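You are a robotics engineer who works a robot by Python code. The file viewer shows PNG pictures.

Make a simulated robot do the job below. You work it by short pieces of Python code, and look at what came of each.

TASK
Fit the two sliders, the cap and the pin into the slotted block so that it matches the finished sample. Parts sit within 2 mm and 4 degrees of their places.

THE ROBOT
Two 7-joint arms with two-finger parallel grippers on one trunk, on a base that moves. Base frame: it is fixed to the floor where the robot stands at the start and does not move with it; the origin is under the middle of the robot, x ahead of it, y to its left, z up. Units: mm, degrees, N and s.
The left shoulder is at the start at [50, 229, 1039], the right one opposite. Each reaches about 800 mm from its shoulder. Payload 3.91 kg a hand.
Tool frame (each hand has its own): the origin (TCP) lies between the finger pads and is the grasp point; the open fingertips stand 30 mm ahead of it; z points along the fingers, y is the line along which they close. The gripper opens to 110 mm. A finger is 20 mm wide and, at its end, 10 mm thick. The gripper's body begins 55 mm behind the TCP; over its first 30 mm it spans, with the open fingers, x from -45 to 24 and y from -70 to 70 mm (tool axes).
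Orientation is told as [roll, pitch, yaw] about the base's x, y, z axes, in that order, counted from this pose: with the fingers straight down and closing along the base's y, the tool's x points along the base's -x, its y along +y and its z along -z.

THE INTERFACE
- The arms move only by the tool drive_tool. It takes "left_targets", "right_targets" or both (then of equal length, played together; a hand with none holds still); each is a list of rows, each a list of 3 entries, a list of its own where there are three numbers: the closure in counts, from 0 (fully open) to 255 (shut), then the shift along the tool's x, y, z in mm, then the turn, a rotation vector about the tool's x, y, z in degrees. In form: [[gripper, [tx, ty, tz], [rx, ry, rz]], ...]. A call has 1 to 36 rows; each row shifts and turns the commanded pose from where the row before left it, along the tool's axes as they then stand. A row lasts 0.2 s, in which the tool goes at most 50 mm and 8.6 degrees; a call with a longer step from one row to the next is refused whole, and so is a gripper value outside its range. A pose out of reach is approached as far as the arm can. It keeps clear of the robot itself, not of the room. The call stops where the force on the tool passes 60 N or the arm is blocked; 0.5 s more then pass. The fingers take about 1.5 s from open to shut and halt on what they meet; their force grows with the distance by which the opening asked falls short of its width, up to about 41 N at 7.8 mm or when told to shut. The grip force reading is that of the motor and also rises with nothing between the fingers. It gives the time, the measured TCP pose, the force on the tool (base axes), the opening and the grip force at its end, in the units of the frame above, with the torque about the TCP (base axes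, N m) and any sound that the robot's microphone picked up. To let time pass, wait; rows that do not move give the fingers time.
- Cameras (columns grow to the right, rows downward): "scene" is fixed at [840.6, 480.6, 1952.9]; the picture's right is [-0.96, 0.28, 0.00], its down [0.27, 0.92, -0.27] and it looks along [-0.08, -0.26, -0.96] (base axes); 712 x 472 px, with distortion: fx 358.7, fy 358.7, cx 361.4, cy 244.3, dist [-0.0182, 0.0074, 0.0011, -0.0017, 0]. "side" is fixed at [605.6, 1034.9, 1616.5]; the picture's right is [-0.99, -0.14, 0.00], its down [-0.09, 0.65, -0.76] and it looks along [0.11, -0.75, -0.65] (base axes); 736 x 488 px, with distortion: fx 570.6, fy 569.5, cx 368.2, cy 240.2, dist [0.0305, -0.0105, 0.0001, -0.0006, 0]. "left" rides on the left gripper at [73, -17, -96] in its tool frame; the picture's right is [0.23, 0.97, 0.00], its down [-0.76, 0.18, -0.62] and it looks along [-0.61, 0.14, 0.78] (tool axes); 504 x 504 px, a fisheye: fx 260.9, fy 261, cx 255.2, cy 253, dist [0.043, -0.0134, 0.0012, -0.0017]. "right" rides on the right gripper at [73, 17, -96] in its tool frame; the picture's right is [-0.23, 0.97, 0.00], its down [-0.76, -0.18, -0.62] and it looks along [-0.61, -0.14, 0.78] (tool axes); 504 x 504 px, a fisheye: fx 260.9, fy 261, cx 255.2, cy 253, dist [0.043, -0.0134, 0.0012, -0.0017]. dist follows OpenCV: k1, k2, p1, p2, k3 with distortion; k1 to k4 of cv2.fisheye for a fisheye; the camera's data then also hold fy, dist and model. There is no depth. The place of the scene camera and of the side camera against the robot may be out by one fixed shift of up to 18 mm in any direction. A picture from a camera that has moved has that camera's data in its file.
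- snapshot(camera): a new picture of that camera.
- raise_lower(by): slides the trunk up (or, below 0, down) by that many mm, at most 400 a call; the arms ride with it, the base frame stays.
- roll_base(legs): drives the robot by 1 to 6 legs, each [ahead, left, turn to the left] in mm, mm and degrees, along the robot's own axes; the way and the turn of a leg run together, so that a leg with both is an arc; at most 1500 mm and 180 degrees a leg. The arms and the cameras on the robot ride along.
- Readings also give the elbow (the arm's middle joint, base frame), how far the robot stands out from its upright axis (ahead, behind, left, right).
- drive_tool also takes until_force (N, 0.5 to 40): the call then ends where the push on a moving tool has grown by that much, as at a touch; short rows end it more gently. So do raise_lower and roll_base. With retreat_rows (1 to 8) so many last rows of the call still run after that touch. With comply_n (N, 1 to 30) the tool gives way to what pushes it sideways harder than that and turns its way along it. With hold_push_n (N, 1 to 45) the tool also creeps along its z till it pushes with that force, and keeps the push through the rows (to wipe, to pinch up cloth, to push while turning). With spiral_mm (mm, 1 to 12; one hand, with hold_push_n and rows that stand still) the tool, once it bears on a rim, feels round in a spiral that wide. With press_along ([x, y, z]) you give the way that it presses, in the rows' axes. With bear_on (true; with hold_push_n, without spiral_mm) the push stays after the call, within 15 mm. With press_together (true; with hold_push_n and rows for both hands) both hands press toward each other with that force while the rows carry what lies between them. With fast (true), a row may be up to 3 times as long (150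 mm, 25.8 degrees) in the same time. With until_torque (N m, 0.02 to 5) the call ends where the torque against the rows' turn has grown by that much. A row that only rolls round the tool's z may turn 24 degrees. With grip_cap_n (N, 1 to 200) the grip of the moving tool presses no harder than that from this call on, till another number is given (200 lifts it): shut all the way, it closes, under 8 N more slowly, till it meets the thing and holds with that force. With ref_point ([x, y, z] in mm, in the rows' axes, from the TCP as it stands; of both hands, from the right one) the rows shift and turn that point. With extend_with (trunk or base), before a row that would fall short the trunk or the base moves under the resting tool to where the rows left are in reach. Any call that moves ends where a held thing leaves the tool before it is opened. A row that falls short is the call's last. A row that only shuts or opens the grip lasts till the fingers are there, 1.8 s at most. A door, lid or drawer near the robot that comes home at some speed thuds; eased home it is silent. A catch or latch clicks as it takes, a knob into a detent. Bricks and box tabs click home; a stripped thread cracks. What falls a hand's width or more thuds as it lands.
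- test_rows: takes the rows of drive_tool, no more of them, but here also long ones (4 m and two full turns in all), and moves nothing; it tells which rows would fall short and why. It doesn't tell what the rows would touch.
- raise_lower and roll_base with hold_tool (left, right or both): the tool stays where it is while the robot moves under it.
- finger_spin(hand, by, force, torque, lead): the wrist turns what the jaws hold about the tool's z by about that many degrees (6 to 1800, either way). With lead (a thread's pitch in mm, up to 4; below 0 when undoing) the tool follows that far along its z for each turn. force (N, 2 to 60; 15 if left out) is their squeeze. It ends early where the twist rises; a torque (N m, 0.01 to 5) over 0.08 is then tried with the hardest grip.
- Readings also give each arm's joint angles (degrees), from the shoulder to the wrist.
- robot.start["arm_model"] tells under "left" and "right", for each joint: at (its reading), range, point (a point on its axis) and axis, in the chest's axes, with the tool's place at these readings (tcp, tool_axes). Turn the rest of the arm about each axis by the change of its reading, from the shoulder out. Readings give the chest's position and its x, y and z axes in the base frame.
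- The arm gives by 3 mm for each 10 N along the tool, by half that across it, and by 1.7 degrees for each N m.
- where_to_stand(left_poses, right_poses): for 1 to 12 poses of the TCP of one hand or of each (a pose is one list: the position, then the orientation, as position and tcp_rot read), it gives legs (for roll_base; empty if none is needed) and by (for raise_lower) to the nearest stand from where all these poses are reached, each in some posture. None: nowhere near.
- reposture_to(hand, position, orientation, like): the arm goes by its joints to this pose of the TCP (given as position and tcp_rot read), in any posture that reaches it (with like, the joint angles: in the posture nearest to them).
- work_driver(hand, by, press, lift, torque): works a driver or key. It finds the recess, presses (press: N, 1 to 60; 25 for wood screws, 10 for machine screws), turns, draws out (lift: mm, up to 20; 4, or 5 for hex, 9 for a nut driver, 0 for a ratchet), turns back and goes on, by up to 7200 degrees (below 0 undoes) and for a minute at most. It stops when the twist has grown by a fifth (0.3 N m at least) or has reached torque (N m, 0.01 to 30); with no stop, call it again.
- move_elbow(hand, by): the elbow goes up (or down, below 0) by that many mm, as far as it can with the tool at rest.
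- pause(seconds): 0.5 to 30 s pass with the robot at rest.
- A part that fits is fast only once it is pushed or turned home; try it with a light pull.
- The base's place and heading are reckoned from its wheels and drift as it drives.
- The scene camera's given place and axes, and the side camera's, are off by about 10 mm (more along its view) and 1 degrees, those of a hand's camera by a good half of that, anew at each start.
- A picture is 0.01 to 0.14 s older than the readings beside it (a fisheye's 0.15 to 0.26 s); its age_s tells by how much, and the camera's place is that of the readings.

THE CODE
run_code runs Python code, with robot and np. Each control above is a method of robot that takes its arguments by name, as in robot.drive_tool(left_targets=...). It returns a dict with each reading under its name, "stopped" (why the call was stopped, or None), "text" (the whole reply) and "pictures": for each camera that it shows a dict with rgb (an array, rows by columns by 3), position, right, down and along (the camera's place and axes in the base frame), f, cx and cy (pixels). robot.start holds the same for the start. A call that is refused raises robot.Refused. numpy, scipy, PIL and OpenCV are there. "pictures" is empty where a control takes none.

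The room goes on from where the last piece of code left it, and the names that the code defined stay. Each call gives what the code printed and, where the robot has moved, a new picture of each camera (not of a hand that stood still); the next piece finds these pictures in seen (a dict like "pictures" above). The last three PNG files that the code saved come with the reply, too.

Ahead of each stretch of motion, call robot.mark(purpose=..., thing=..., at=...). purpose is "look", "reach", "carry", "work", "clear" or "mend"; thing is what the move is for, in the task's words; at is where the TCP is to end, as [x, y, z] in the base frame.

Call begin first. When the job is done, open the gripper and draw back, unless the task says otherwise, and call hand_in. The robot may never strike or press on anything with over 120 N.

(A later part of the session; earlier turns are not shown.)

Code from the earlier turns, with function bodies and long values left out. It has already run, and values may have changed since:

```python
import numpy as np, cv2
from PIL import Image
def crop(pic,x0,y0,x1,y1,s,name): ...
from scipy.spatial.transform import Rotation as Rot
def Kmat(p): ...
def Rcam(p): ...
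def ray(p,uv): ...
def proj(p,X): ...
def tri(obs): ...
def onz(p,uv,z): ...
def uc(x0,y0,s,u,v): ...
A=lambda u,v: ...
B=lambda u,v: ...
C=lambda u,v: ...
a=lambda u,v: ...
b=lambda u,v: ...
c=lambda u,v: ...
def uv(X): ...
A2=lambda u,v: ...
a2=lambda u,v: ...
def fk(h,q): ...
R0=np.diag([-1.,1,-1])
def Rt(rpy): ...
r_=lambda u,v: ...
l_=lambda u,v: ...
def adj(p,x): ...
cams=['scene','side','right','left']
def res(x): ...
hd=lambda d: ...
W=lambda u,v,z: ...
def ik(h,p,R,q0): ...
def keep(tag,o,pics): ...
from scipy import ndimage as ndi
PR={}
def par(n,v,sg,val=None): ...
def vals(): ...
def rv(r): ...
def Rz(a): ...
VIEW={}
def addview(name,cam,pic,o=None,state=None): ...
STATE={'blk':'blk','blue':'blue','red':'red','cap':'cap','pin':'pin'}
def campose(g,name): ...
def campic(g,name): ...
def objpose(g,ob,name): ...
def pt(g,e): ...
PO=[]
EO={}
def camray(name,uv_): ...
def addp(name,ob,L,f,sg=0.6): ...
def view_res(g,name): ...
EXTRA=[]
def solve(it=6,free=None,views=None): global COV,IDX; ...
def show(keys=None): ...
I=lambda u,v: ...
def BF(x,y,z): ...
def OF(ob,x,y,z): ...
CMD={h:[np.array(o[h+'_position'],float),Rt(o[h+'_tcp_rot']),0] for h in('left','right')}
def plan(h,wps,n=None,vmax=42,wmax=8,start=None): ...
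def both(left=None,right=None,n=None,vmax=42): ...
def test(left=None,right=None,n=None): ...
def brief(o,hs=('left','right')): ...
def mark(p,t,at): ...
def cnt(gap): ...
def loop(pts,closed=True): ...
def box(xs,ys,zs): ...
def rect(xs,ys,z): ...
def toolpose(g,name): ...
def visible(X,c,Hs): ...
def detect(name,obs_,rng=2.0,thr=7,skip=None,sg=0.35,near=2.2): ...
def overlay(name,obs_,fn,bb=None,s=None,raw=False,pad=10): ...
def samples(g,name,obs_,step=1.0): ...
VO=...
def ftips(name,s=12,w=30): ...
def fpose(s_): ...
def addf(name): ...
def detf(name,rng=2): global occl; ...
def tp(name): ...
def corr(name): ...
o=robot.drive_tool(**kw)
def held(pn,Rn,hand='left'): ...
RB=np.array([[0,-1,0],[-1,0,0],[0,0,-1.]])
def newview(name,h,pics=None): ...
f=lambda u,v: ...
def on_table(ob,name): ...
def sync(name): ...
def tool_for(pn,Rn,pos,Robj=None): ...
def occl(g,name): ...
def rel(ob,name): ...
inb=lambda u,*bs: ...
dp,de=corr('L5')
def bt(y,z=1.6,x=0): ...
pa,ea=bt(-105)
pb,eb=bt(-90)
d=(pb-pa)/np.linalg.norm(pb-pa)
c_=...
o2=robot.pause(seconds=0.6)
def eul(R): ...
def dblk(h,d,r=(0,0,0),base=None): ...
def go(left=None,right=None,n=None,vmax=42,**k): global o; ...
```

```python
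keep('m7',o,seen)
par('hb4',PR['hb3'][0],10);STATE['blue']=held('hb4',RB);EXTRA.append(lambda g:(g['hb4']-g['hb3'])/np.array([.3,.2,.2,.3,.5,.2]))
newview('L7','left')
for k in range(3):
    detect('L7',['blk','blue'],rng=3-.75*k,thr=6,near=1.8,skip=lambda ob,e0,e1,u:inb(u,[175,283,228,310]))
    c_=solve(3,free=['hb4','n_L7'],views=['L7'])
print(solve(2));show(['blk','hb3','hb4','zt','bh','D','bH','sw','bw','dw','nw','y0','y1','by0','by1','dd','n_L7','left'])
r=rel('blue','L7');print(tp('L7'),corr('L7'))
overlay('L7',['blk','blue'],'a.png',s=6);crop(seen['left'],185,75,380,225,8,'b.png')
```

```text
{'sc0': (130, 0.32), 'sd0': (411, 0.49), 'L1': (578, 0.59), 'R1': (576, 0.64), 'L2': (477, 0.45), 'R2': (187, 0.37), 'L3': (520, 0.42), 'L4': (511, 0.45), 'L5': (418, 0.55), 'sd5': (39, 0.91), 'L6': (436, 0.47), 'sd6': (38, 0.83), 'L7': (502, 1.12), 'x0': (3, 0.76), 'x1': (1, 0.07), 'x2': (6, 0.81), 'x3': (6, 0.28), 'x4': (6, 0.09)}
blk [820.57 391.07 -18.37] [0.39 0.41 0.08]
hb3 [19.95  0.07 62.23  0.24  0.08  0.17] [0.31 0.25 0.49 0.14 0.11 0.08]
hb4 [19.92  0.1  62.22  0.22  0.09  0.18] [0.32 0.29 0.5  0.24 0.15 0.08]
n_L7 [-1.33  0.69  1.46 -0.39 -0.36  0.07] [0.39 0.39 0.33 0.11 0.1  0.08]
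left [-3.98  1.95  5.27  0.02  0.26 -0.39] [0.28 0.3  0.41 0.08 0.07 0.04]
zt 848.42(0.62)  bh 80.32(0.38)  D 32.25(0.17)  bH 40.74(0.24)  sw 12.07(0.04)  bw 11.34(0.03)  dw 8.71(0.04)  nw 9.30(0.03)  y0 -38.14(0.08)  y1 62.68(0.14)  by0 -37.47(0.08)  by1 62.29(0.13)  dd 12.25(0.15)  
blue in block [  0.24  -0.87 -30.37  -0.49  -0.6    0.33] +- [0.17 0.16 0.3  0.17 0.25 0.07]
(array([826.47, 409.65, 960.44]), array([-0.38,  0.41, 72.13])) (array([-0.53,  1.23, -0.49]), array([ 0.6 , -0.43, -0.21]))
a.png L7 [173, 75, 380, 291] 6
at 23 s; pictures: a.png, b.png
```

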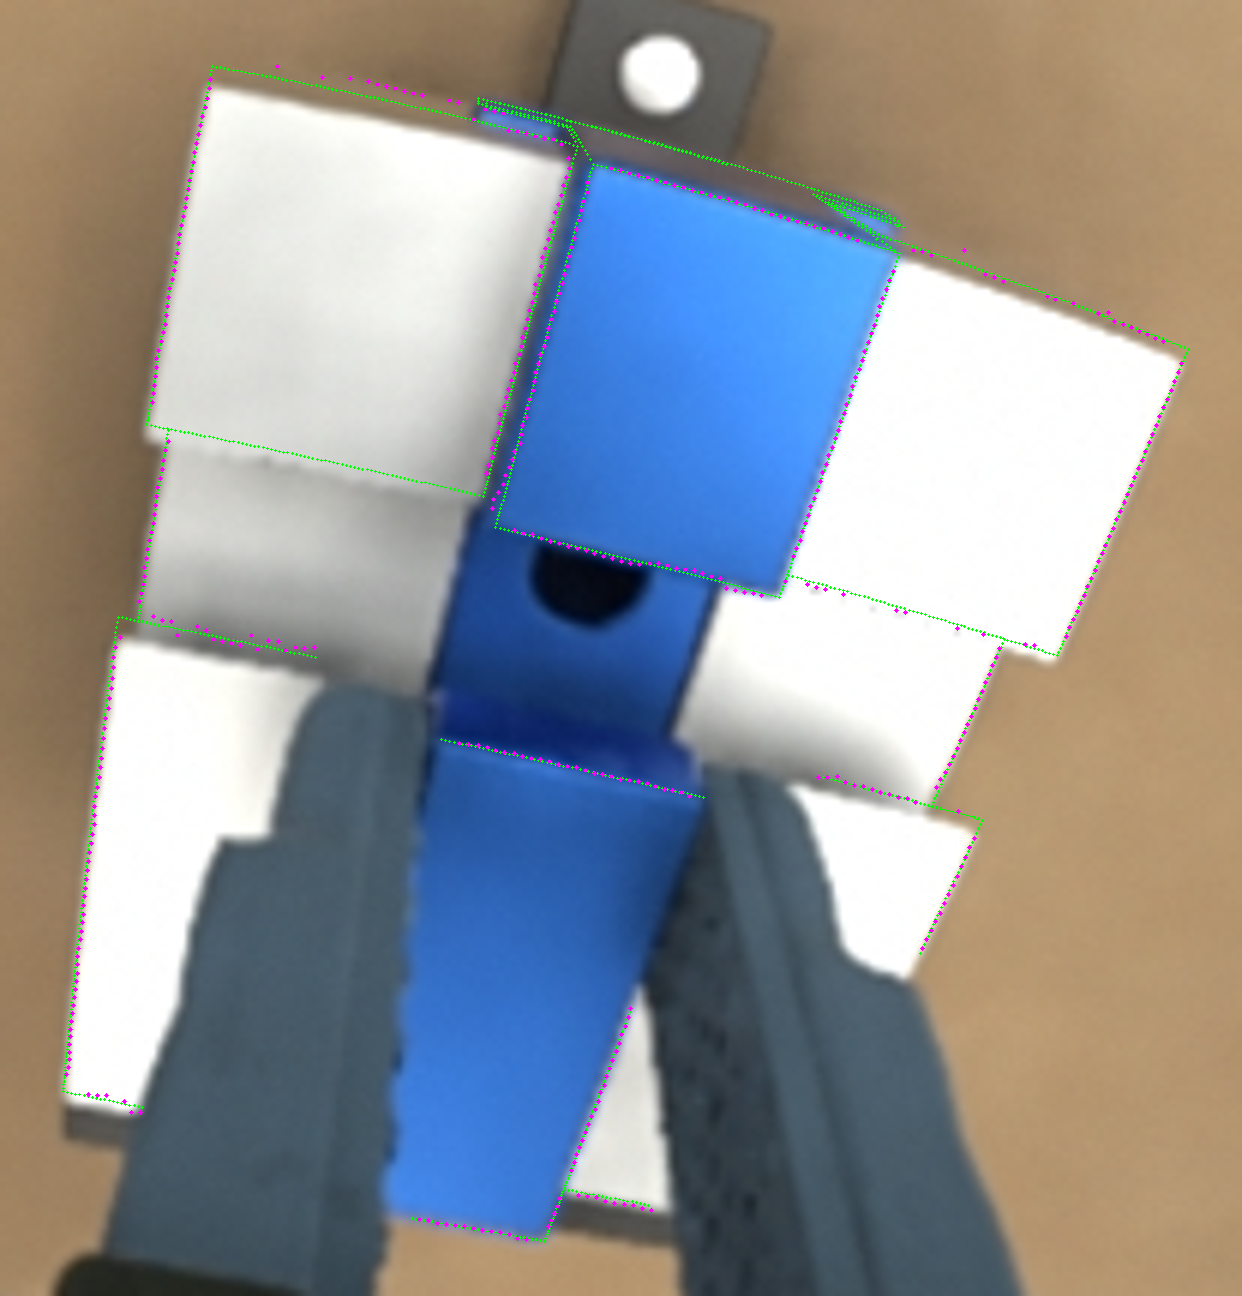

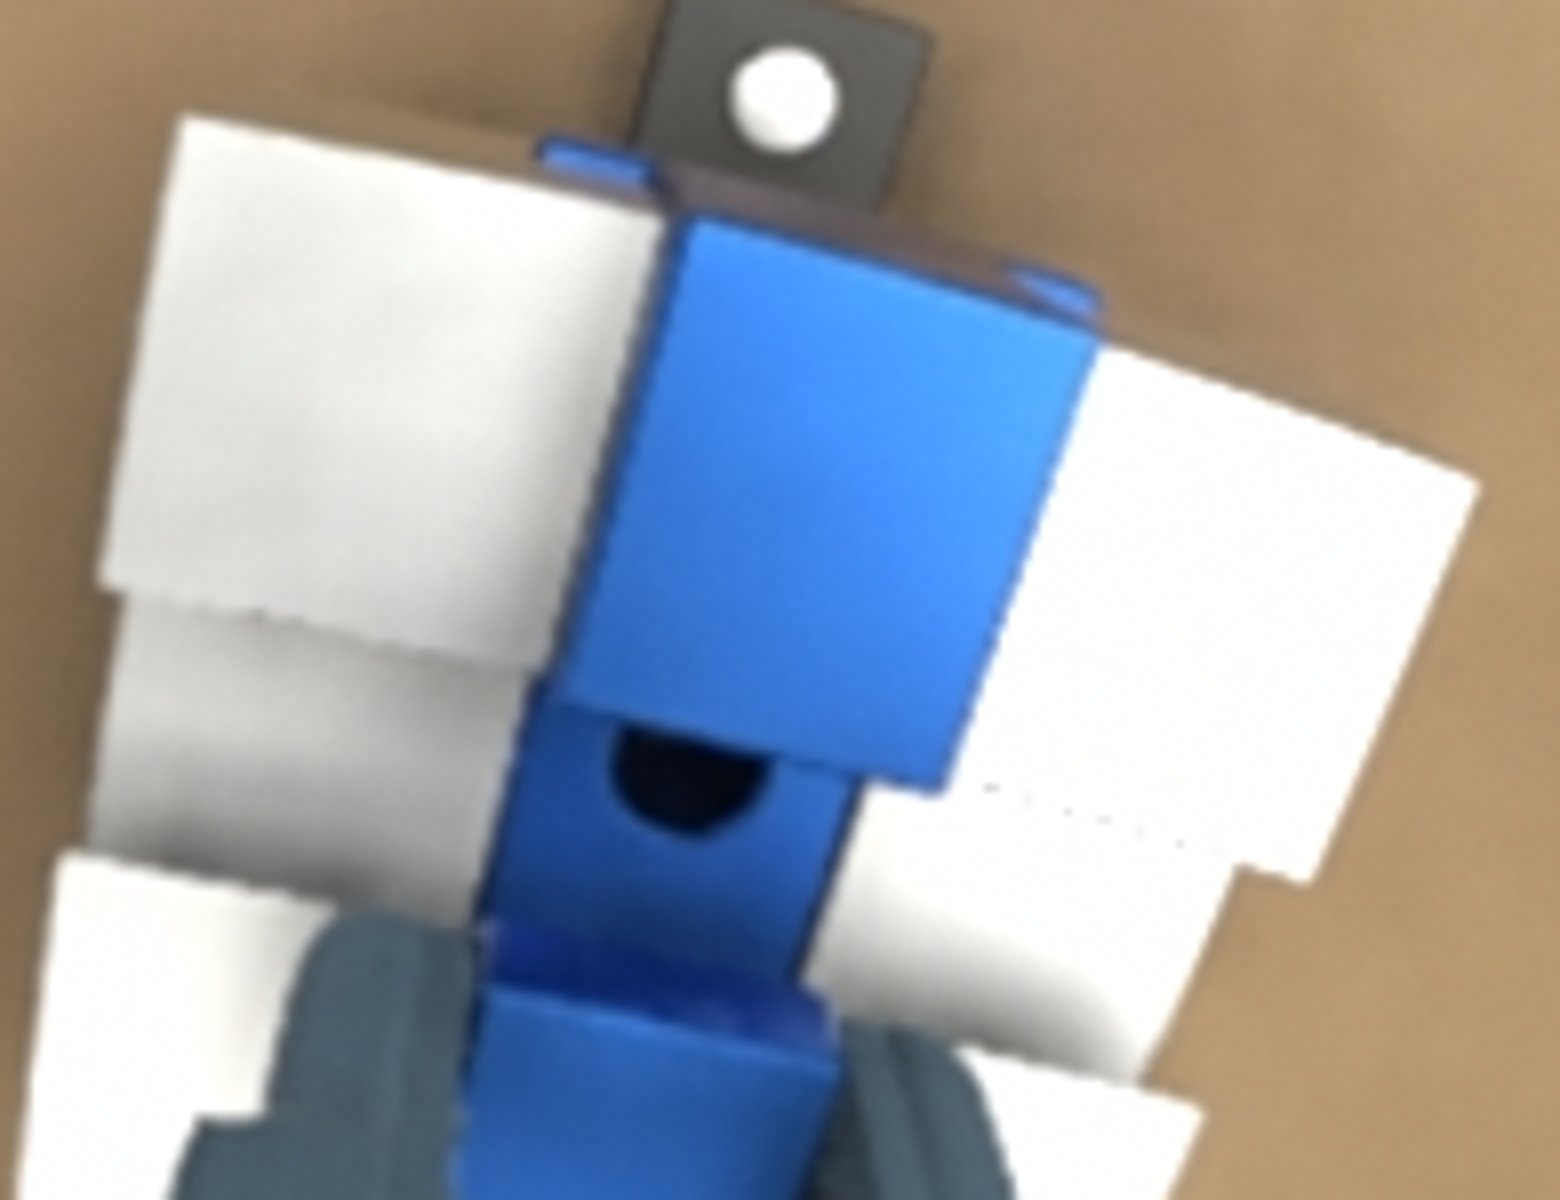

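```python
addp('L7','blk',{'a,y0,0':(182,114),'a,-dw,0':(97,586),'a,dw,0':(58,848),'-a,y0,0':(1481,484),'-a,-dw,0':(1311,886),'-a,dw,0':(1206,1109)},lambda u,v:uc(185,75,8,u,v),.5)
EO['L7']=[e for e in EO['L7'] if e[0]!='blk'];solve(3)
for k in range(2):
    detect('L7',['blk','blue'],rng=1.5,thr=8,near=1.8,skip=lambda ob,e0,e1,u:inb(u,[175,283,228,310]));c_=solve(2)
print(c_);show(['blk','hb3','hb4','zt','bh','D','bH','sw','bw','dw','nw','y0','y1','by0','by1','dd','n_L7','left','a'])
r=rel('blue','L7');print(tp('L7'),corr('L7'))
go([dblk('left',[0,-r[1]+1.3,-.7])],n=4,until_force=7)
```

```text
{'sc0': (130, 0.32), 'sd0': (411, 0.48), 'L1': (578, 0.57), 'R1': (576, 0.67), 'L2': (477, 0.47), 'R2': (187, 0.38), 'L3': (520, 0.43), 'L4': (511, 0.44), 'L5': (418, 0.55), 'sd5': (39, 0.92), 'L6': (436, 0.45), 'sd6': (38, 0.87), 'L7': (605, 0.51), 'x0': (3, 0.74), 'x1': (1, 0.09), 'x2': (6, 0.77), 'x3': (6, 0.33), 'x4': (6, 0.4)}
blk [820.52 391.49 -18.32] [0.39 0.41 0.08]
hb3 [20.07  0.06 62.27  0.22  0.03  0.14] [0.31 0.25 0.49 0.14 0.1  0.08]
hb4 [20.2   0.08 62.12  0.18  0.21  0.12] [0.31 0.28 0.49 0.23 0.11 0.08]
n_L7 [-1.21 -0.44  1.44 -0.24 -0.06 -0.14] [0.39 0.38 0.33 0.11 0.09 0.08]
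left [-4.01  1.65  5.03 -0.07  0.28 -0.4 ] [0.28 0.3  0.41 0.08 0.07 0.04]
zt 848.27(0.62)  bh 80.40(0.38)  D 32.31(0.17)  bH 40.75(0.24)  sw 12.09(0.04)  bw 11.34(0.03)  dw 9.03(0.03)  nw 9.31(0.03)  y0 -38.20(0.07)  y1 62.42(0.13)  by0 -37.51(0.08)  by1 62.42(0.13)  dd 12.24(0.15)  a 40.24(0.07)  
blue in block [  0.17  -2.38 -30.08  -0.57  -0.23   0.11] +- [0.16 0.12 0.28 0.12 0.24 0.07]
(array([826.36, 408.74, 960.57]), array([-0.04,  0.36, 71.92])) (array([-0.42,  2.13, -0.62]), array([ 0.27, -0.39,  0.01]))
aim left [827.1  414.37 959.25] cmd [825.94 410.87 959.95]
 in block axes: pos [ 1.32 20.14 32.54] F [-1.21 -3.03 -3.6 ] T [-0.07 -0.   -0.02]
t 24.8 stopped stopped in row 4 (left hand): the force on the tool changed by as much as was asked; the commanded pose now lies on the row's line, as far along as the tool got chest z 1038.9
left [828.1, 410.2, 961.2] [0.2, 0.1, 72.0] F [-2.1, -2.5, -3.6] T [-0.07, 0.02, -0.02] gap 23.3 40.6 [100.2, 48.6, -81.9, 108.8, -78.1, 102.6, -27.9]
left joints allow a turn about the tool's z of: [140.0, -200.0]
stopped in row 4 (left hand): the force on the tool changed by as much as was asked; the commanded pose now lies on the row's line, as far along as the tool got
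at 25 s; pictures: scene, side
```

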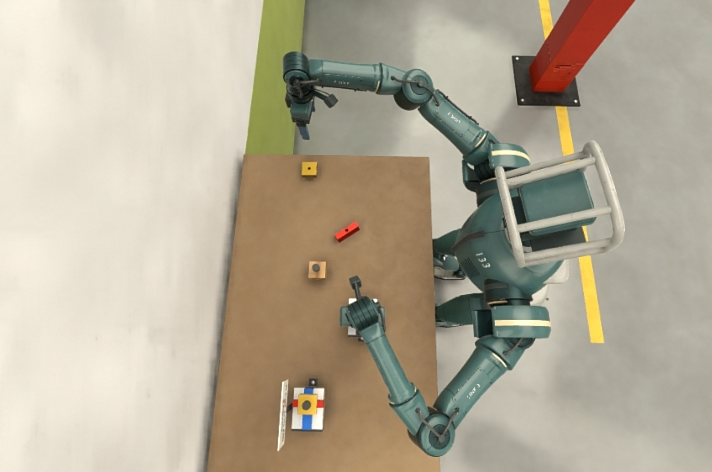

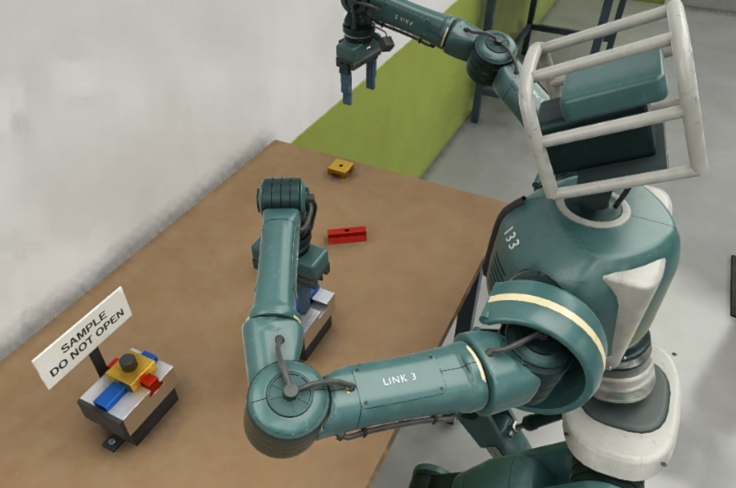

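```python
sn=robot.snapshot(camera='left');keep('m8',o,{**seen,'left':sn['pictures']['left']})
par('hb5',PR['hb4'][0],10);STATE['blue']=held('hb5',RB);EXTRA.append(lambda g:(g['hb5']-g['hb4'])/np.array([.5,.2,.3,.3,.5,.2]))
newview('L8','left',sn['pictures'])
PR['n_L8'][0][:3]+=tp('L7')[0]-tp('L8')[0]
PR['n_L8'][0][3:]=np.degrees(Rot.from_matrix(campose(vals(),'L7')[0]@campose(vals(),'L8')[0].T).as_rotvec());PR['n_L8'][0][:3]+=tp('L7')[0]-tp('L8')[0]
overlay('L8',['blk','blue'],'a.png',s=6);crop(sn['pictures']['left'],235,80,335,130,14,'b.png')
addview('sd8','side',seen['side']);VIEW['sd8']['with']='L8'
overlay('sd8',['blk','blue'],'c.png',bb=[290,275,345,330],s=14,raw=True)
```

```text
a.png L8 [173, 78, 379, 291] 6
c.png sd8 [290, 275, 345, 330] 14
at 25 s; pictures: a.png, b.png, c.png
```

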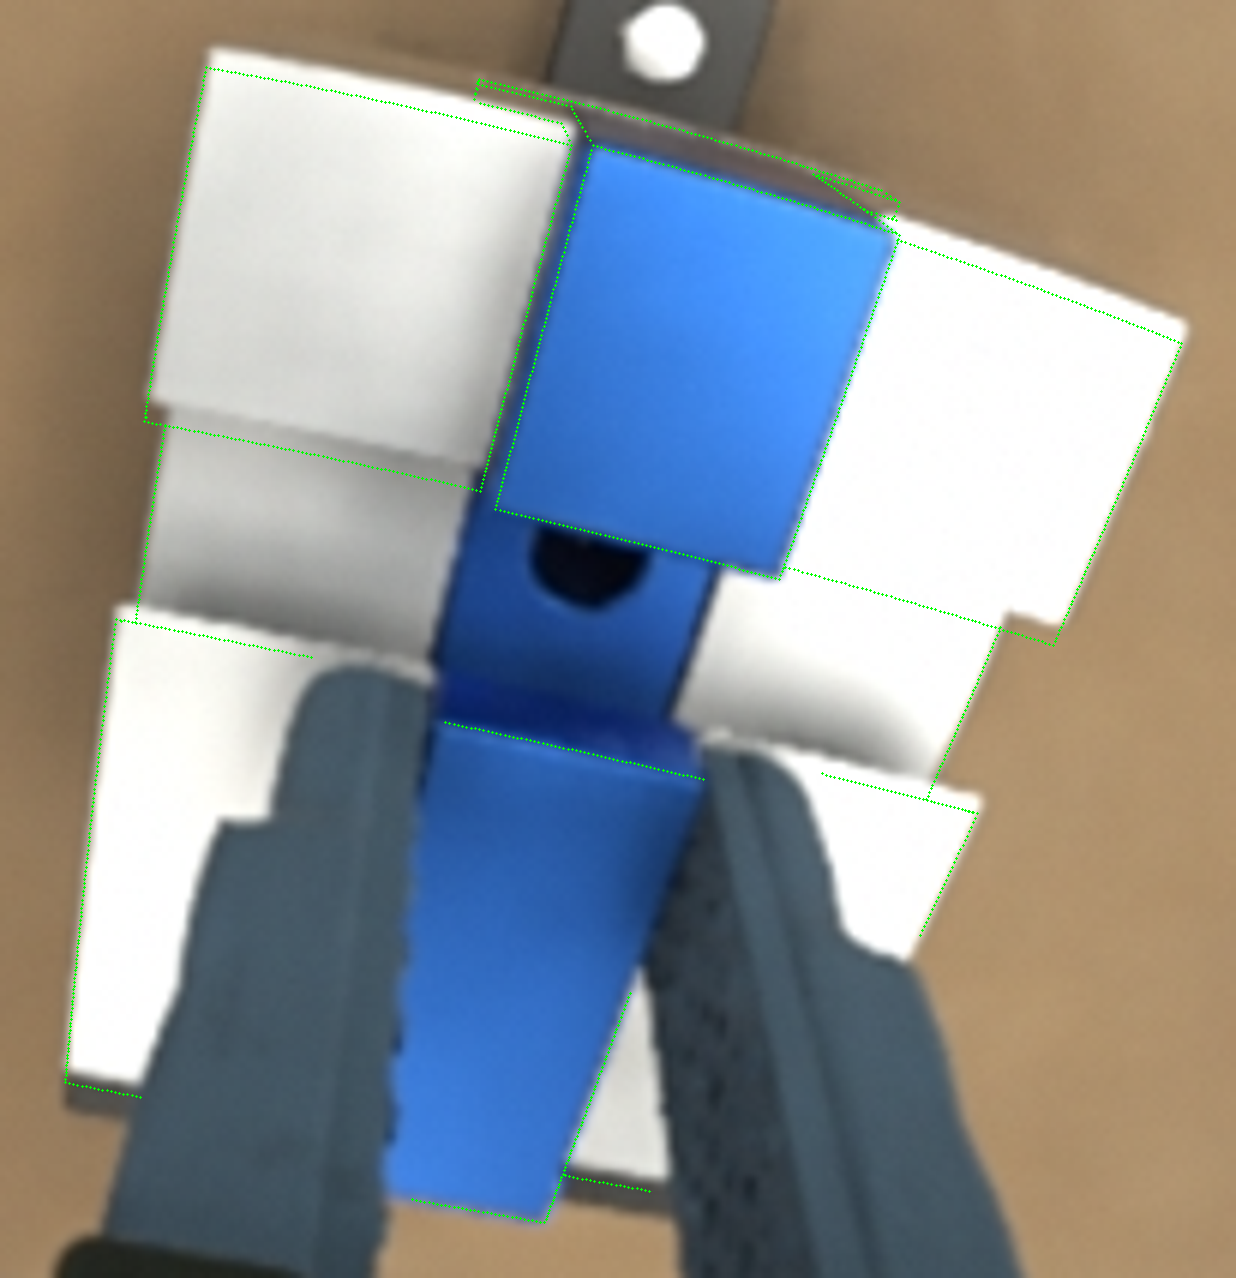

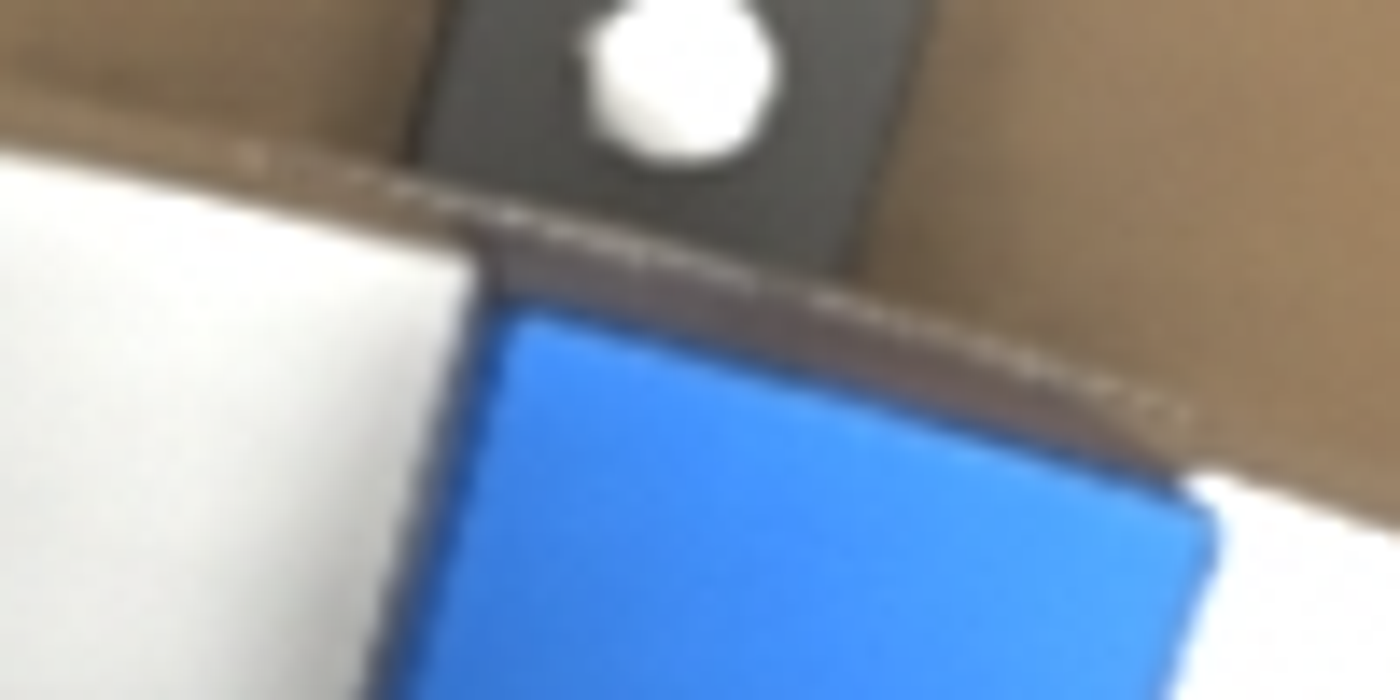

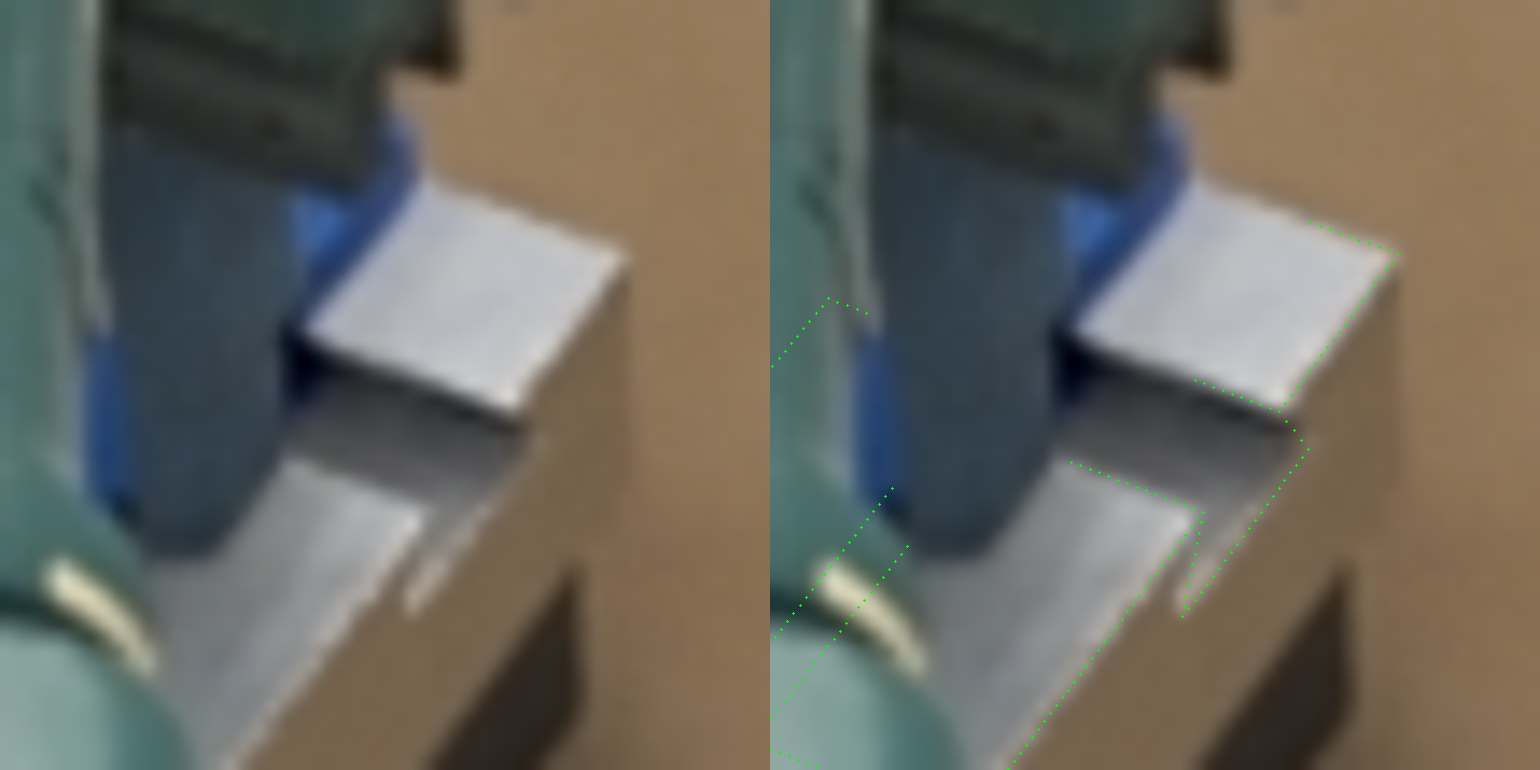

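```python
SK=lambda ob,e0,e1,u:inb(u,[175,283,228,310])
def fit(name,obs_,free,rs=(5,2.5,1.5),skip=None,thr=8):
    for r_ in rs:
        detect(name,obs_,rng=r_,thr=thr if r_<3 else 15,near=1.8 if r_<3 else 3,skip=skip);solve(3,free=list(free)+['n_'+name],views=[name])
    c_=solve(2);print(name,c_[name],'max',max(v[1] for v in c_.values()))
fit('L8',['blk','blue'],['hb5'],skip=SK)
r=rel('blue','L8');print(tp('L8'),corr('L8'));show(['blk','red','zt','bh','D','bH','sw','bw','dw','nw','y0','y1','by0','by1','dd','a','rH','rw','rb','rd','rl'])
overlay('L8',['blk','blue'],'a.png',s=5)
```

```text
L8 (585, 0.49) max 1.0
blue in block [  0.21  -1.25 -29.53  -1.14  -0.06   0.21] +- [0.2  0.12 0.28 0.13 0.29 0.07]
(array([827.17, 410.23, 960.48]), array([ 0.09,  0.29, 71.91])) (array([-1.23,  0.64, -0.53]), array([ 0.14, -0.31,  0.02]))
blk [820.63 391.39 -18.33] [0.36 0.38 0.07]
red [792.05 127.32  16.43] [0.4  0.37 0.13]
zt 848.32(0.61)  bh 80.29(0.37)  D 32.34(0.17)  bH 40.84(0.24)  sw 12.15(0.03)  bw 11.31(0.03)  dw 9.10(0.02)  nw 9.29(0.02)  y0 -38.16(0.07)  y1 62.44(0.12)  by0 -37.44(0.07)  by1 62.45(0.12)  dd 12.25(0.12)  a 40.21(0.06)  rH 21.30(0.17)  rw 8.82(0.05)  rb 15.44(0.13)  rd 11.49(0.21)  rl 39.62(0.09)  
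a.png L8 [173, 75, 380, 291] 5
at 25 s; pictures: a.png
```

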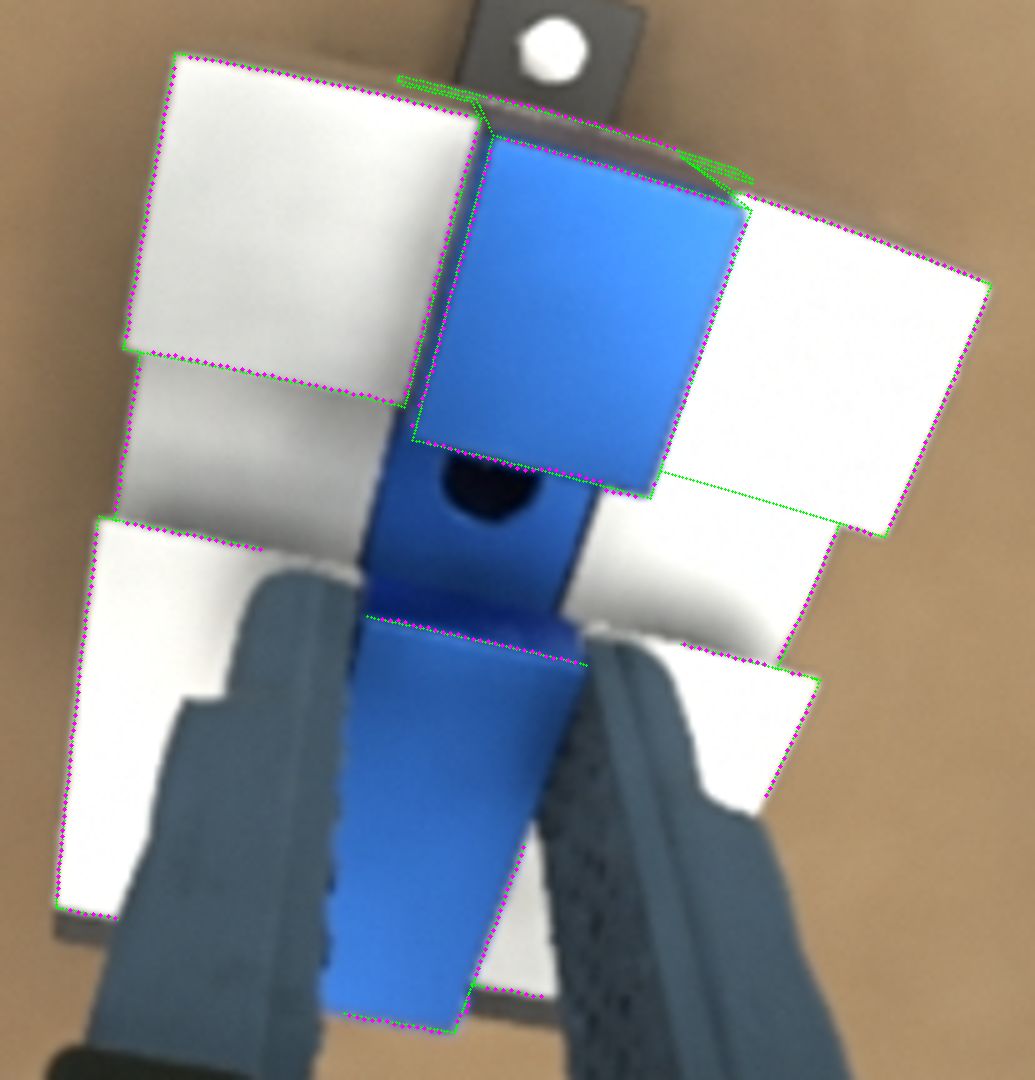

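```python
CMD['left'][0]=CMD['left'][0]+Rz(vals()['blk'][2])@np.array([0,2.0,-.4])
g=vals();c0=CMD['left']
wl=[(*dblk('left',[0,-6,28]),cnt(48)),(BF(15,-110,62),48),(OF('red',-26,0,80),g['red'][2])]
wr=[(OF('cap',-8,0,88),g['cap'][2],cnt(76))]
test(wl,wr)
mark('clear','blue slider',dblk('left',[0,-6,28])[0])
o=robot.drive_tool(left_targets=[[cnt(40),[0,0,0],[0,0,0]]]);CMD['left'][2]=cnt(40);brief(o,['left'])
```

```text
12 every row is in reach
t 25.4 stopped None chest z 1038.9
left [827.7, 411.1, 960.7] [0.2, 0.2, 72.0] F [0.5, 0.5, 0.6] T [-0.03, 0.04, 0.02] gap 40.2 0.1 [100.2, 48.6, -81.8, 108.7, -78.1, 102.6, -28.0]
left_mean force: [-0.45, -0.79, -0.98]
right_mean force: [0.0, -0.05, 0.0]
left joints allow a turn about the tool's z of: [140.0, -200.0]
at 25 s; pictures: scene, left, side
```

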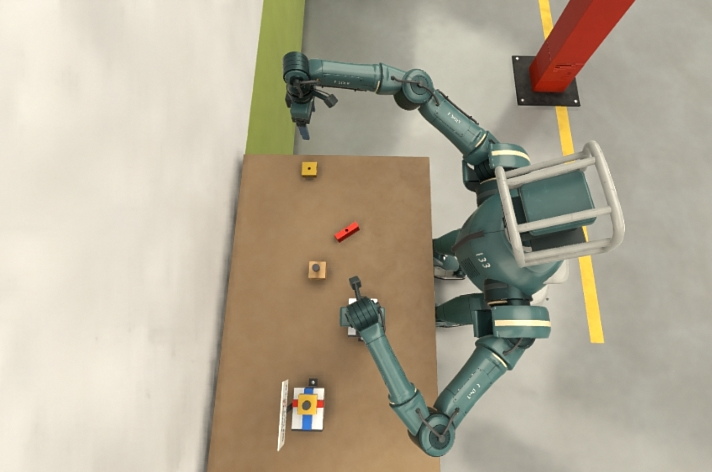

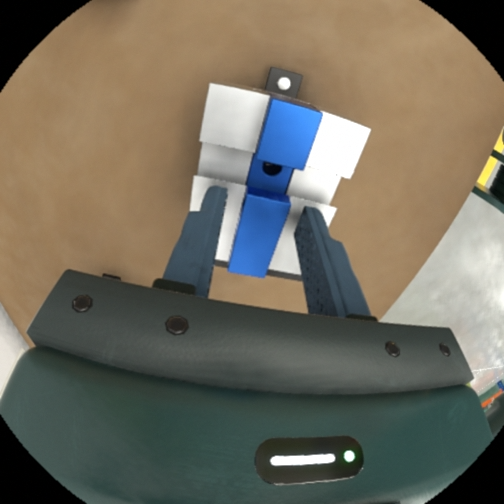

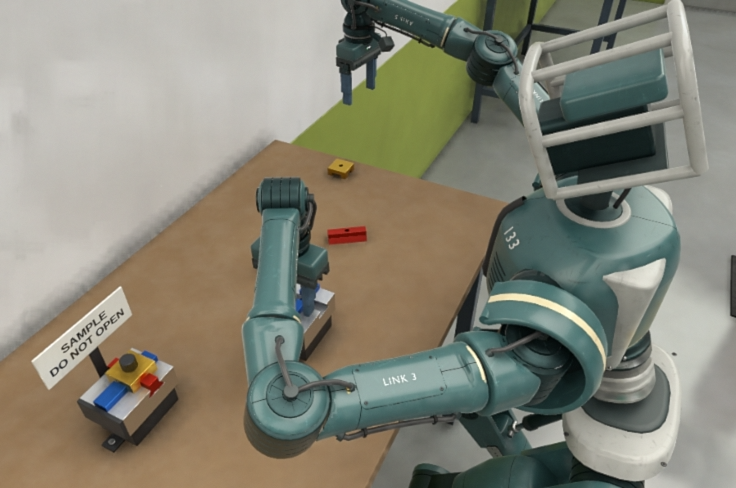

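```python
keep('m9',o,seen)
def inblk(pn,zexp):
    def f(g,name):
        Rb,tb=objpose(g,'blk',name);x=g[pn];return Rb@Rz(x[2]),tb+Rb@np.array([x[0],x[1],eval(zexp,{},g)])
    return f
par('ib',[0,0,0],[.5,1.5,.4]);STATE['blue']=inblk('ib','-D')
newview('L9','left')
for c_ in cams: par('bias_'+c_,[0,0],.4)
DA={}
def detect(name,obs_,rng=2.0,thr=7,skip=None,sg=0.35,near=2.2):
    DA[(name,tuple(obs_))]=dict(thr=thr,skip=skip,sg=sg,near=near)
    g=vals();im=VIEW[name]['pic']['rgb'].astype(float);Sm=samples(g,name,obs_,1.5);Sd=samples(g,name,obs_,0.5)
    co=[ndi.spline_filter(im[:,:,i]) for i in range(3)]
    EO[name]=[e for e in EO.get(name,[]) if e[0] not in obs_];ts=np.arange(-rng-2,rng+2.01,0.125)
    for i,(ob,e0,e1,u,nr,de) in enumerate(Sm):
        oth=np.concatenate([s[3] for j,s in enumerate(Sd) if j!=i]+[np.full((1,2),-99.)]);pts=[];ft=[]
        for u_,n_,d_ in zip(u,nr,de):
            if d_<1.8 or np.min(np.linalg.norm(oth-u_,axis=1))<near or not(4<u_[0]<im.shape[1]-5 and 4<u_[1]<im.shape[0]-5):continue
            if skip and skip(ob,e0,e1,u_):continue
            pr=0
            for k in(-.6,0,.6):
                Q=u_+np.outer(ts,n_)+k*np.array([n_[1],-n_[0]]);pr=pr+np.array([ndi.map_coordinates(c_,[Q[:,1],Q[:,0]],prefilter=False) for c_ in co]).T/3
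            G=np.linalg.norm(ndi.gaussian_filter1d(pr,3,axis=0,order=1,mode='nearest'),axis=1)*8
            pk=[j for j in range(16,len(ts)-16) if G[j]>=G[j-1] and G[j]>G[j+1] and G[j]>thr and G[j]>.45*G[max(0,j-20):j+21].max()]
            if not pk:continue
            j=max(pk,key=lambda j:G[j]*np.exp(-ts[j]**2/(2*(rng*.8)**2)))
            t=ts[j]+0.125*0.5*(G[j-1]-G[j+1])/(G[j-1]-2*G[j]+G[j+1]);pts.append(u_+t*n_)
            a_,b_=pr[j-14],pr[j+14];w=(a_-b_)**2;w/=w.sum()+1e-9;La,Lb=w@a_,w@b_
            ft.append([(La-Lb)/(La+Lb),np.sign(La-Lb)*np.clip((max(La,Lb)-225)/30,0,1)**2])
        if len(pts)>=2: EO[name].append((ob,e0,e1,np.c_[camray(name,np.array(pts)),np.array(ft)],sg*max(1,np.sqrt(len(pts)/8))))
def view_res(g,name):
    R,t=campose(g,name);f=VIEW[name]['pic']['f'];r=[];c={}
    def oc(ob):
        if ob not in c:
            Ro,to=objpose(g,ob,name);c[ob]=(R.T@Ro,R.T@(to-t))
        return c[ob]
    for n,ob,e,d,sg in PO:
        if n!=name:continue
        M,b_=oc(ob);X=M@pt(g,e)+b_;r.append((X/np.linalg.norm(X)-d)*f/sg)
    for ob,e0,e1,d,sg in EO.get(name,[]):
        M,b_=oc(ob);p=M@pt(g,e0)+b_;q=M@pt(g,e1)+b_
        n=np.array([p[1]*q[2]-p[2]*q[1],p[2]*q[0]-p[0]*q[2],p[0]*q[1]-p[1]*q[0]])
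        r.append((d[:,:3]@n*(f/np.sqrt(n@n))-d[:,3:]@g['bias_'+VIEW[name]['cam']])/sg)
    return np.concatenate(r) if r else np.zeros(0)
def overlay(name,obs_,fn,bb=None,s=None,raw=False,pad=10):
    g=vals();Sm=samples(g,name,obs_,0.7);al=np.concatenate([x[3] for x in Sm])
    if bb is None: bb=[int(al[:,0].min()-pad),int(al[:,1].min()-pad),int(al[:,0].max()+pad),int(al[:,1].max()+pad)]
    s=s or max(2,int((800 if raw else 1100)/max(bb[2]-bb[0],bb[3]-bb[1])))
    im0=np.array(Image.fromarray(VIEW[name]['pic']['rgb']).crop(bb).resize(((bb[2]-bb[0])*s,(bb[3]-bb[1])*s),Image.BICUBIC));im=im0.copy()
    T=lambda u:tuple(int(round(x)) for x in((u-np.array(bb[:2])+.5)*s-.5))
    for u in al: cv2.circle(im,T(u),1,(0,255,0),-1)
    for ob,e0,e1,d,sg in EO.get(name,[]):
        for u in proj(VIEW[name]['pic'],VIEW[name]['pic']['position']+d[:,:3]@VIEW[name]['R'].T): cv2.circle(im,T(u),2,(255,0,255),-1)
    Image.fromarray(np.hstack([im0,im]) if raw else im).save(fn);print(fn,name,bb,s)
EO.clear()
NB=lambda ob,e0,e1,u:(ob=='blue' and e0.endswith(',0') and e1.endswith(',0') and 'by0' in e0 and 'by0' in e1)
for n,ob in VO.items(): detect(n,ob,rng=1.5)
for n in['L1','L2','L3','R1','R2']:detf(n,1.5)
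for n in['L3','L4']:detect(n,['blue','red'],rng=1.5,skip=NB)
for n in['L5','L6']:detect(n,['blk','blue','pin'],rng=1.5,near=1.8,skip=lambda *a:SK(*a) or NB(*a))
for n in['L7','L8']:detect(n,['blk','blue'],rng=1.5,near=1.8,skip=lambda *a:SK(*a) or NB(*a))
for n in['sd5','sd6']:detect(n,['blk','blue'],rng=1.2,skip=lambda ob,e0,e1,u:not inb(u,[313,235,365,304]))
fit('L9',['blk','blue'],['ib'],skip=NB);print(solve(2));show()
for n in['L5','L6','L7','L8','L9']:rel('blue',n)
overlay('L9',['blk','blue'],'a.png',s=5)
```

```text
L9 (682, 0.58) max 0.98
{'sc0': (138, 0.32), 'sd0': (407, 0.39), 'L1': (583, 0.49), 'R1': (569, 0.47), 'L2': (476, 0.42), 'R2': (176, 0.24), 'L3': (554, 0.38), 'L4': (518, 0.36), 'L5': (390, 0.48), 'sd5': (40, 0.99), 'L6': (411, 0.37), 'sd6': (41, 0.82), 'L7': (584, 0.38), 'L8': (559, 0.3), 'L9': (682, 0.58), 'x0': (3, 0.32), 'x1': (1, 0.11), 'x2': (6, 0.62), 'x3': (6, 0.31), 'x4': (6, 0.32), 'x5': (6, 0.1)}
blk [820.46 391.25 -18.31] [0.35 0.37 0.07]
blue [706.14  13.02  17.3 ] [0.42 0.43 0.1 ]
red [791.77 127.09  16.52] [0.4  0.39 0.14]
cap [ 848.38 -119.72  -17.35] [0.63 0.8  0.33]
pin [912.71 225.96 -18.26] [0.46 0.4  0.15]
scene [ 4.27 -0.55 -4.38 -0.38 -0.21 -0.98] [7.14 4.79 3.59 0.28 0.39 0.1 ]
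side [17.05  0.98  5.57 -0.57  0.24 -0.31] [1.39 1.23 2.14 0.08 0.09 0.07]
left [-3.96  1.88  5.12  0.    0.28 -0.38] [0.28 0.29 0.42 0.07 0.07 0.05]
right [-2.61  0.67  8.51  0.34  0.36 -0.39] [0.43 0.42 0.42 0.15 0.13 0.05]
n_L1 [ 0.47  0.71  0.23 -0.21 -0.05 -0.1 ] [0.52 0.5  0.48 0.07 0.09 0.06]
n_R1 [ 0.07 -0.45  1.39  0.04 -0.01 -0.  ] [0.52 0.51 0.41 0.09 0.12 0.1 ]
n_L2 [ 0.21  0.14 -0.11  0.04  0.03  0.08] [0.38 0.37 0.32 0.09 0.09 0.07]
n_R2 [ 0.45 -0.98  0.91 -0.06  0.03 -0.02] [0.57 0.6  0.62 0.14 0.13 0.16]
tl [ 0.12 -0.05] [0.26 0.23]
tr [ 0.04 -0.11] [0.28 0.28]
n_L3 [ 1.5   1.49 -0.42 -0.07  0.13  0.01] [0.41 0.42 0.37 0.12 0.1  0.09]
hb [19.3   0.18 63.65  0.14 -0.46  0.24] [0.32 0.24 0.48 0.11 0.12 0.09]
n_L4 [ 0.89 -0.45 -0.56 -0.12 -0.06  0.  ] [0.43 0.42 0.37 0.11 0.1  0.1 ]
hb2 [19.46  0.29 63.42  0.   -0.52  0.34] [0.32 0.25 0.48 0.15 0.14 0.09]
n_L5 [ 0.32  0.08  0.19 -0.11 -0.05  0.04] [0.36 0.38 0.31 0.11 0.1  0.08]
hb3 [19.55  0.27 63.3   0.07 -0.45  0.31] [0.33 0.26 0.48 0.16 0.15 0.09]
n_L6 [ 1.36  0.03 -0.92 -0.    0.02 -0.16] [0.36 0.35 0.3  0.1  0.11 0.08]
hb4 [19.66  0.35 63.21  0.05 -0.27  0.28] [0.33 0.28 0.49 0.23 0.16 0.09]
n_L7 [-1.1  -1.04  0.47  0.01 -0.03 -0.09] [0.34 0.32 0.29 0.1  0.09 0.07]
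hb5 [19.71  0.38 63.18  0.05 -0.22  0.26] [0.35 0.31 0.5  0.29 0.18 0.09]
n_L8 [-0.53  0.55  0.48  0.02 -0.04 -0.12] [0.34 0.32 0.29 0.1  0.09 0.07]
ib [-0.18  0.15 -0.06] [0.06 0.1  0.08]
n_L9 [ 1.22  0.83  0.59  0.06 -0.03 -0.12] [0.35 0.32 0.28 0.09 0.1  0.07]
bias_scene [0.1 0. ] [0.14 0.4 ]
bias_side [0.48 0.  ] [0.07 0.4 ]
bias_right [0.63 0.08] [0.1  0.06]
bias_left [0.22 0.09] [0.05 0.03]
zt 848.01(0.61)  a 39.92(0.07)  y0 -37.92(0.07)  y1 62.12(0.12)  sw 12.22(0.03)  dw 9.17(0.03)  D 32.17(0.17)  tw 19.42(0.71)  th 10.83(0.32)  dd 12.13(0.11)  db 15.00(3.00)  bh 80.66(0.38)  by0 -37.50(0.08)  by1 62.11(0.12)  bw 11.38(0.03)  bH 41.55(0.22)  bf 19.58(0.10)  bfh 8.38(0.38)  nw 9.31(0.03)  nz 20.00(3.00)  nb 15.00(3.00)  rl 39.73(0.08)  rw 8.76(0.06)  rH 21.76(0.17)  rb 15.40(0.14)  rd 11.72(0.22)  cs 23.98(0.11)  cH 19.62(0.68)  c1 12.50(3.00)  c2 10.00(3.00)  ch 10.52(0.80)  pr 10.00(3.00)  pz 75.48(0.57)  ph 16.00(3.00)  hs 24.93(0.07)  hh 40.71(0.41)  fw 9.72(0.08)  ft 30.00(0.10)  go 0.68(0.13)  g_L1 110.08(0.13)  g_L2 78.96(0.10)  g_R1 109.88(0.12)  g_R2 85.36(0.11)  g_L3 56.20(0.11)  th2 10.92(0.39)  Dh 32.36(0.32)  g_L4 23.30(0.15)  g_L5 23.20(0.15)  g_L6 23.20(0.15)  g_L7 23.30(0.15)  g_L8 23.30(0.15)  g_L9 40.20(0.15)  
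blue in block [  -0.45 -111.24  -27.94   -0.04    0.21   -0.49] +- [0.15 0.24 0.27 0.18 0.17 0.1 ]
blue in block [ -0.56 -98.12 -32.58   0.69   0.21  -0.07] +- [0.14 0.23 0.26 0.17 0.18 0.1 ]
blue in block [ -0.16  -1.5  -31.91   0.14   0.01  -0.01] +- [0.17 0.18 0.26 0.17 0.24 0.08]
blue in block [ -0.19   0.18 -31.85   0.09   0.08  -0.03] +- [0.21 0.2  0.28 0.19 0.3  0.08]
blue in block [ -0.18   0.15 -32.17   0.     0.    -0.06] +- [0.06 0.1  0.17 0.   0.   0.08]
a.png L9 [179, 72, 380, 287] 5
at 25 s; pictures: a.png
```

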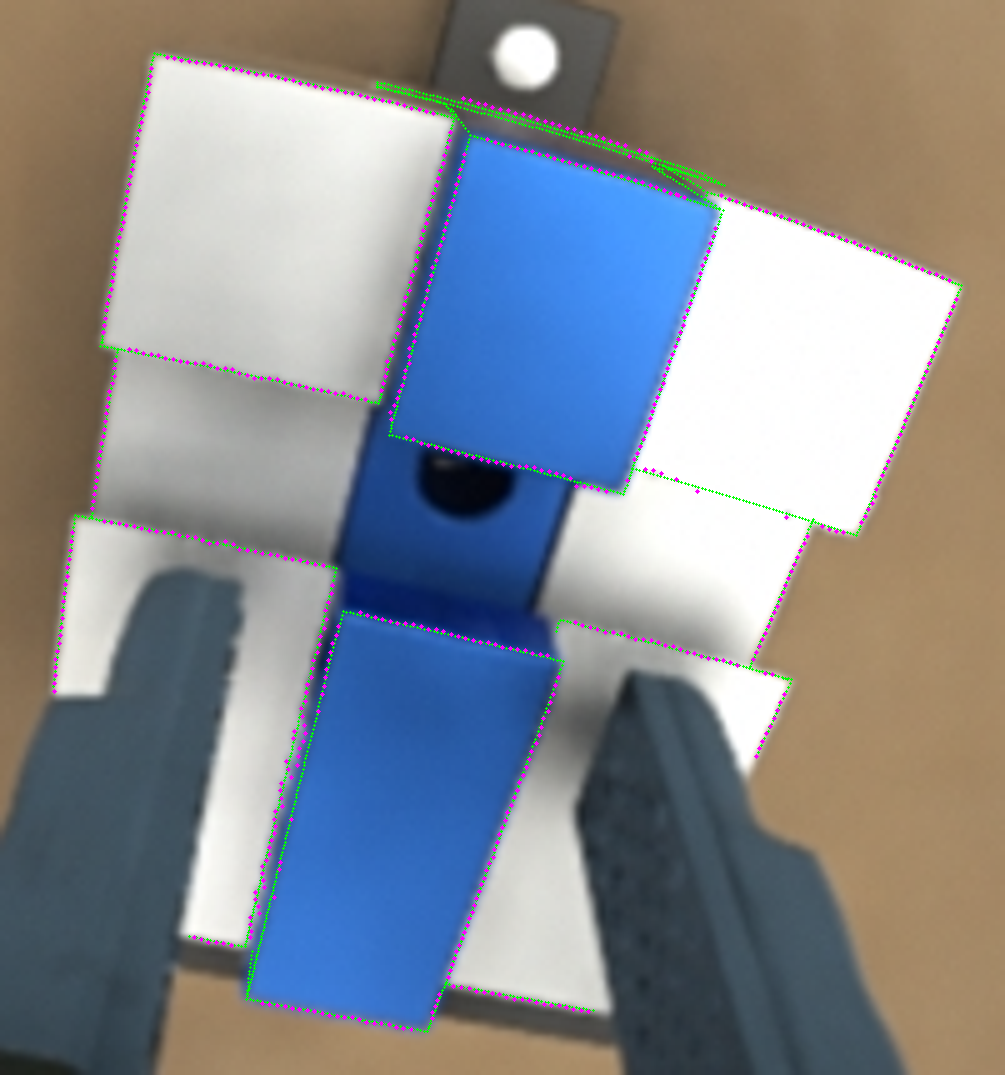

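```python
EO['L9']=[e for e in EO['L9'] if not(e[0]=='blk' and 'tw' in e[1])]
g=vals()
wl=[(*dblk('left',[0,-6,30]),cnt(46)),(BF(15,-115,60),48),(OF('red',-26,0,72),g['red'][2])]
wr=[(OF('cap',-5,0,78),g['cap'][2],cnt(76))]
mark('reach','red slider and cap',OF('red',-26,0,44))
go(wl,wr,n=14)
```

```text
aim left [766.84 119.69 920.01] cmd [766.84 119.69 920.01]
 in block axes: pos [  33.5  -276.21   -8.96] F [ 0.1   0.35 -0.4 ] T [ 0.01  0.01 -0.03]
aim right [ 843.61 -118.23  926.01] cmd [ 843.61 -118.23  926.01]
 in block axes: pos [ 182.79 -477.19   -2.56] F [0.25 0.51 0.3 ] T [ 0.01 -0.03  0.  ]
t 28.6 stopped None chest z 1039.8
left [765.5, 118.5, 919.7] [0.0, 0.2, 16.5] F [0.2, 0.3, -0.4] T [0.01, 0.01, -0.03] gap 46.0 0.0 [97.5, -4.2, -86.6, 70.0, -83.8, 95.3, -70.7]
right [844.1, -119.2, 926.1] [0.0, -0.1, -17.3] F [0.4, 0.4, 0.3] T [0.0, -0.03, 0.0] gap 76.6 0.1 [107.5, 32.7, -111.4, 55.1, -71.3, 89.0, -161.1]
left joints allow a turn about the tool's z of: [100.0, -260.0]
right joints allow a turn about the tool's z of: [340.0, -10.0]
at 29 s; pictures: scene, right, left, side
```

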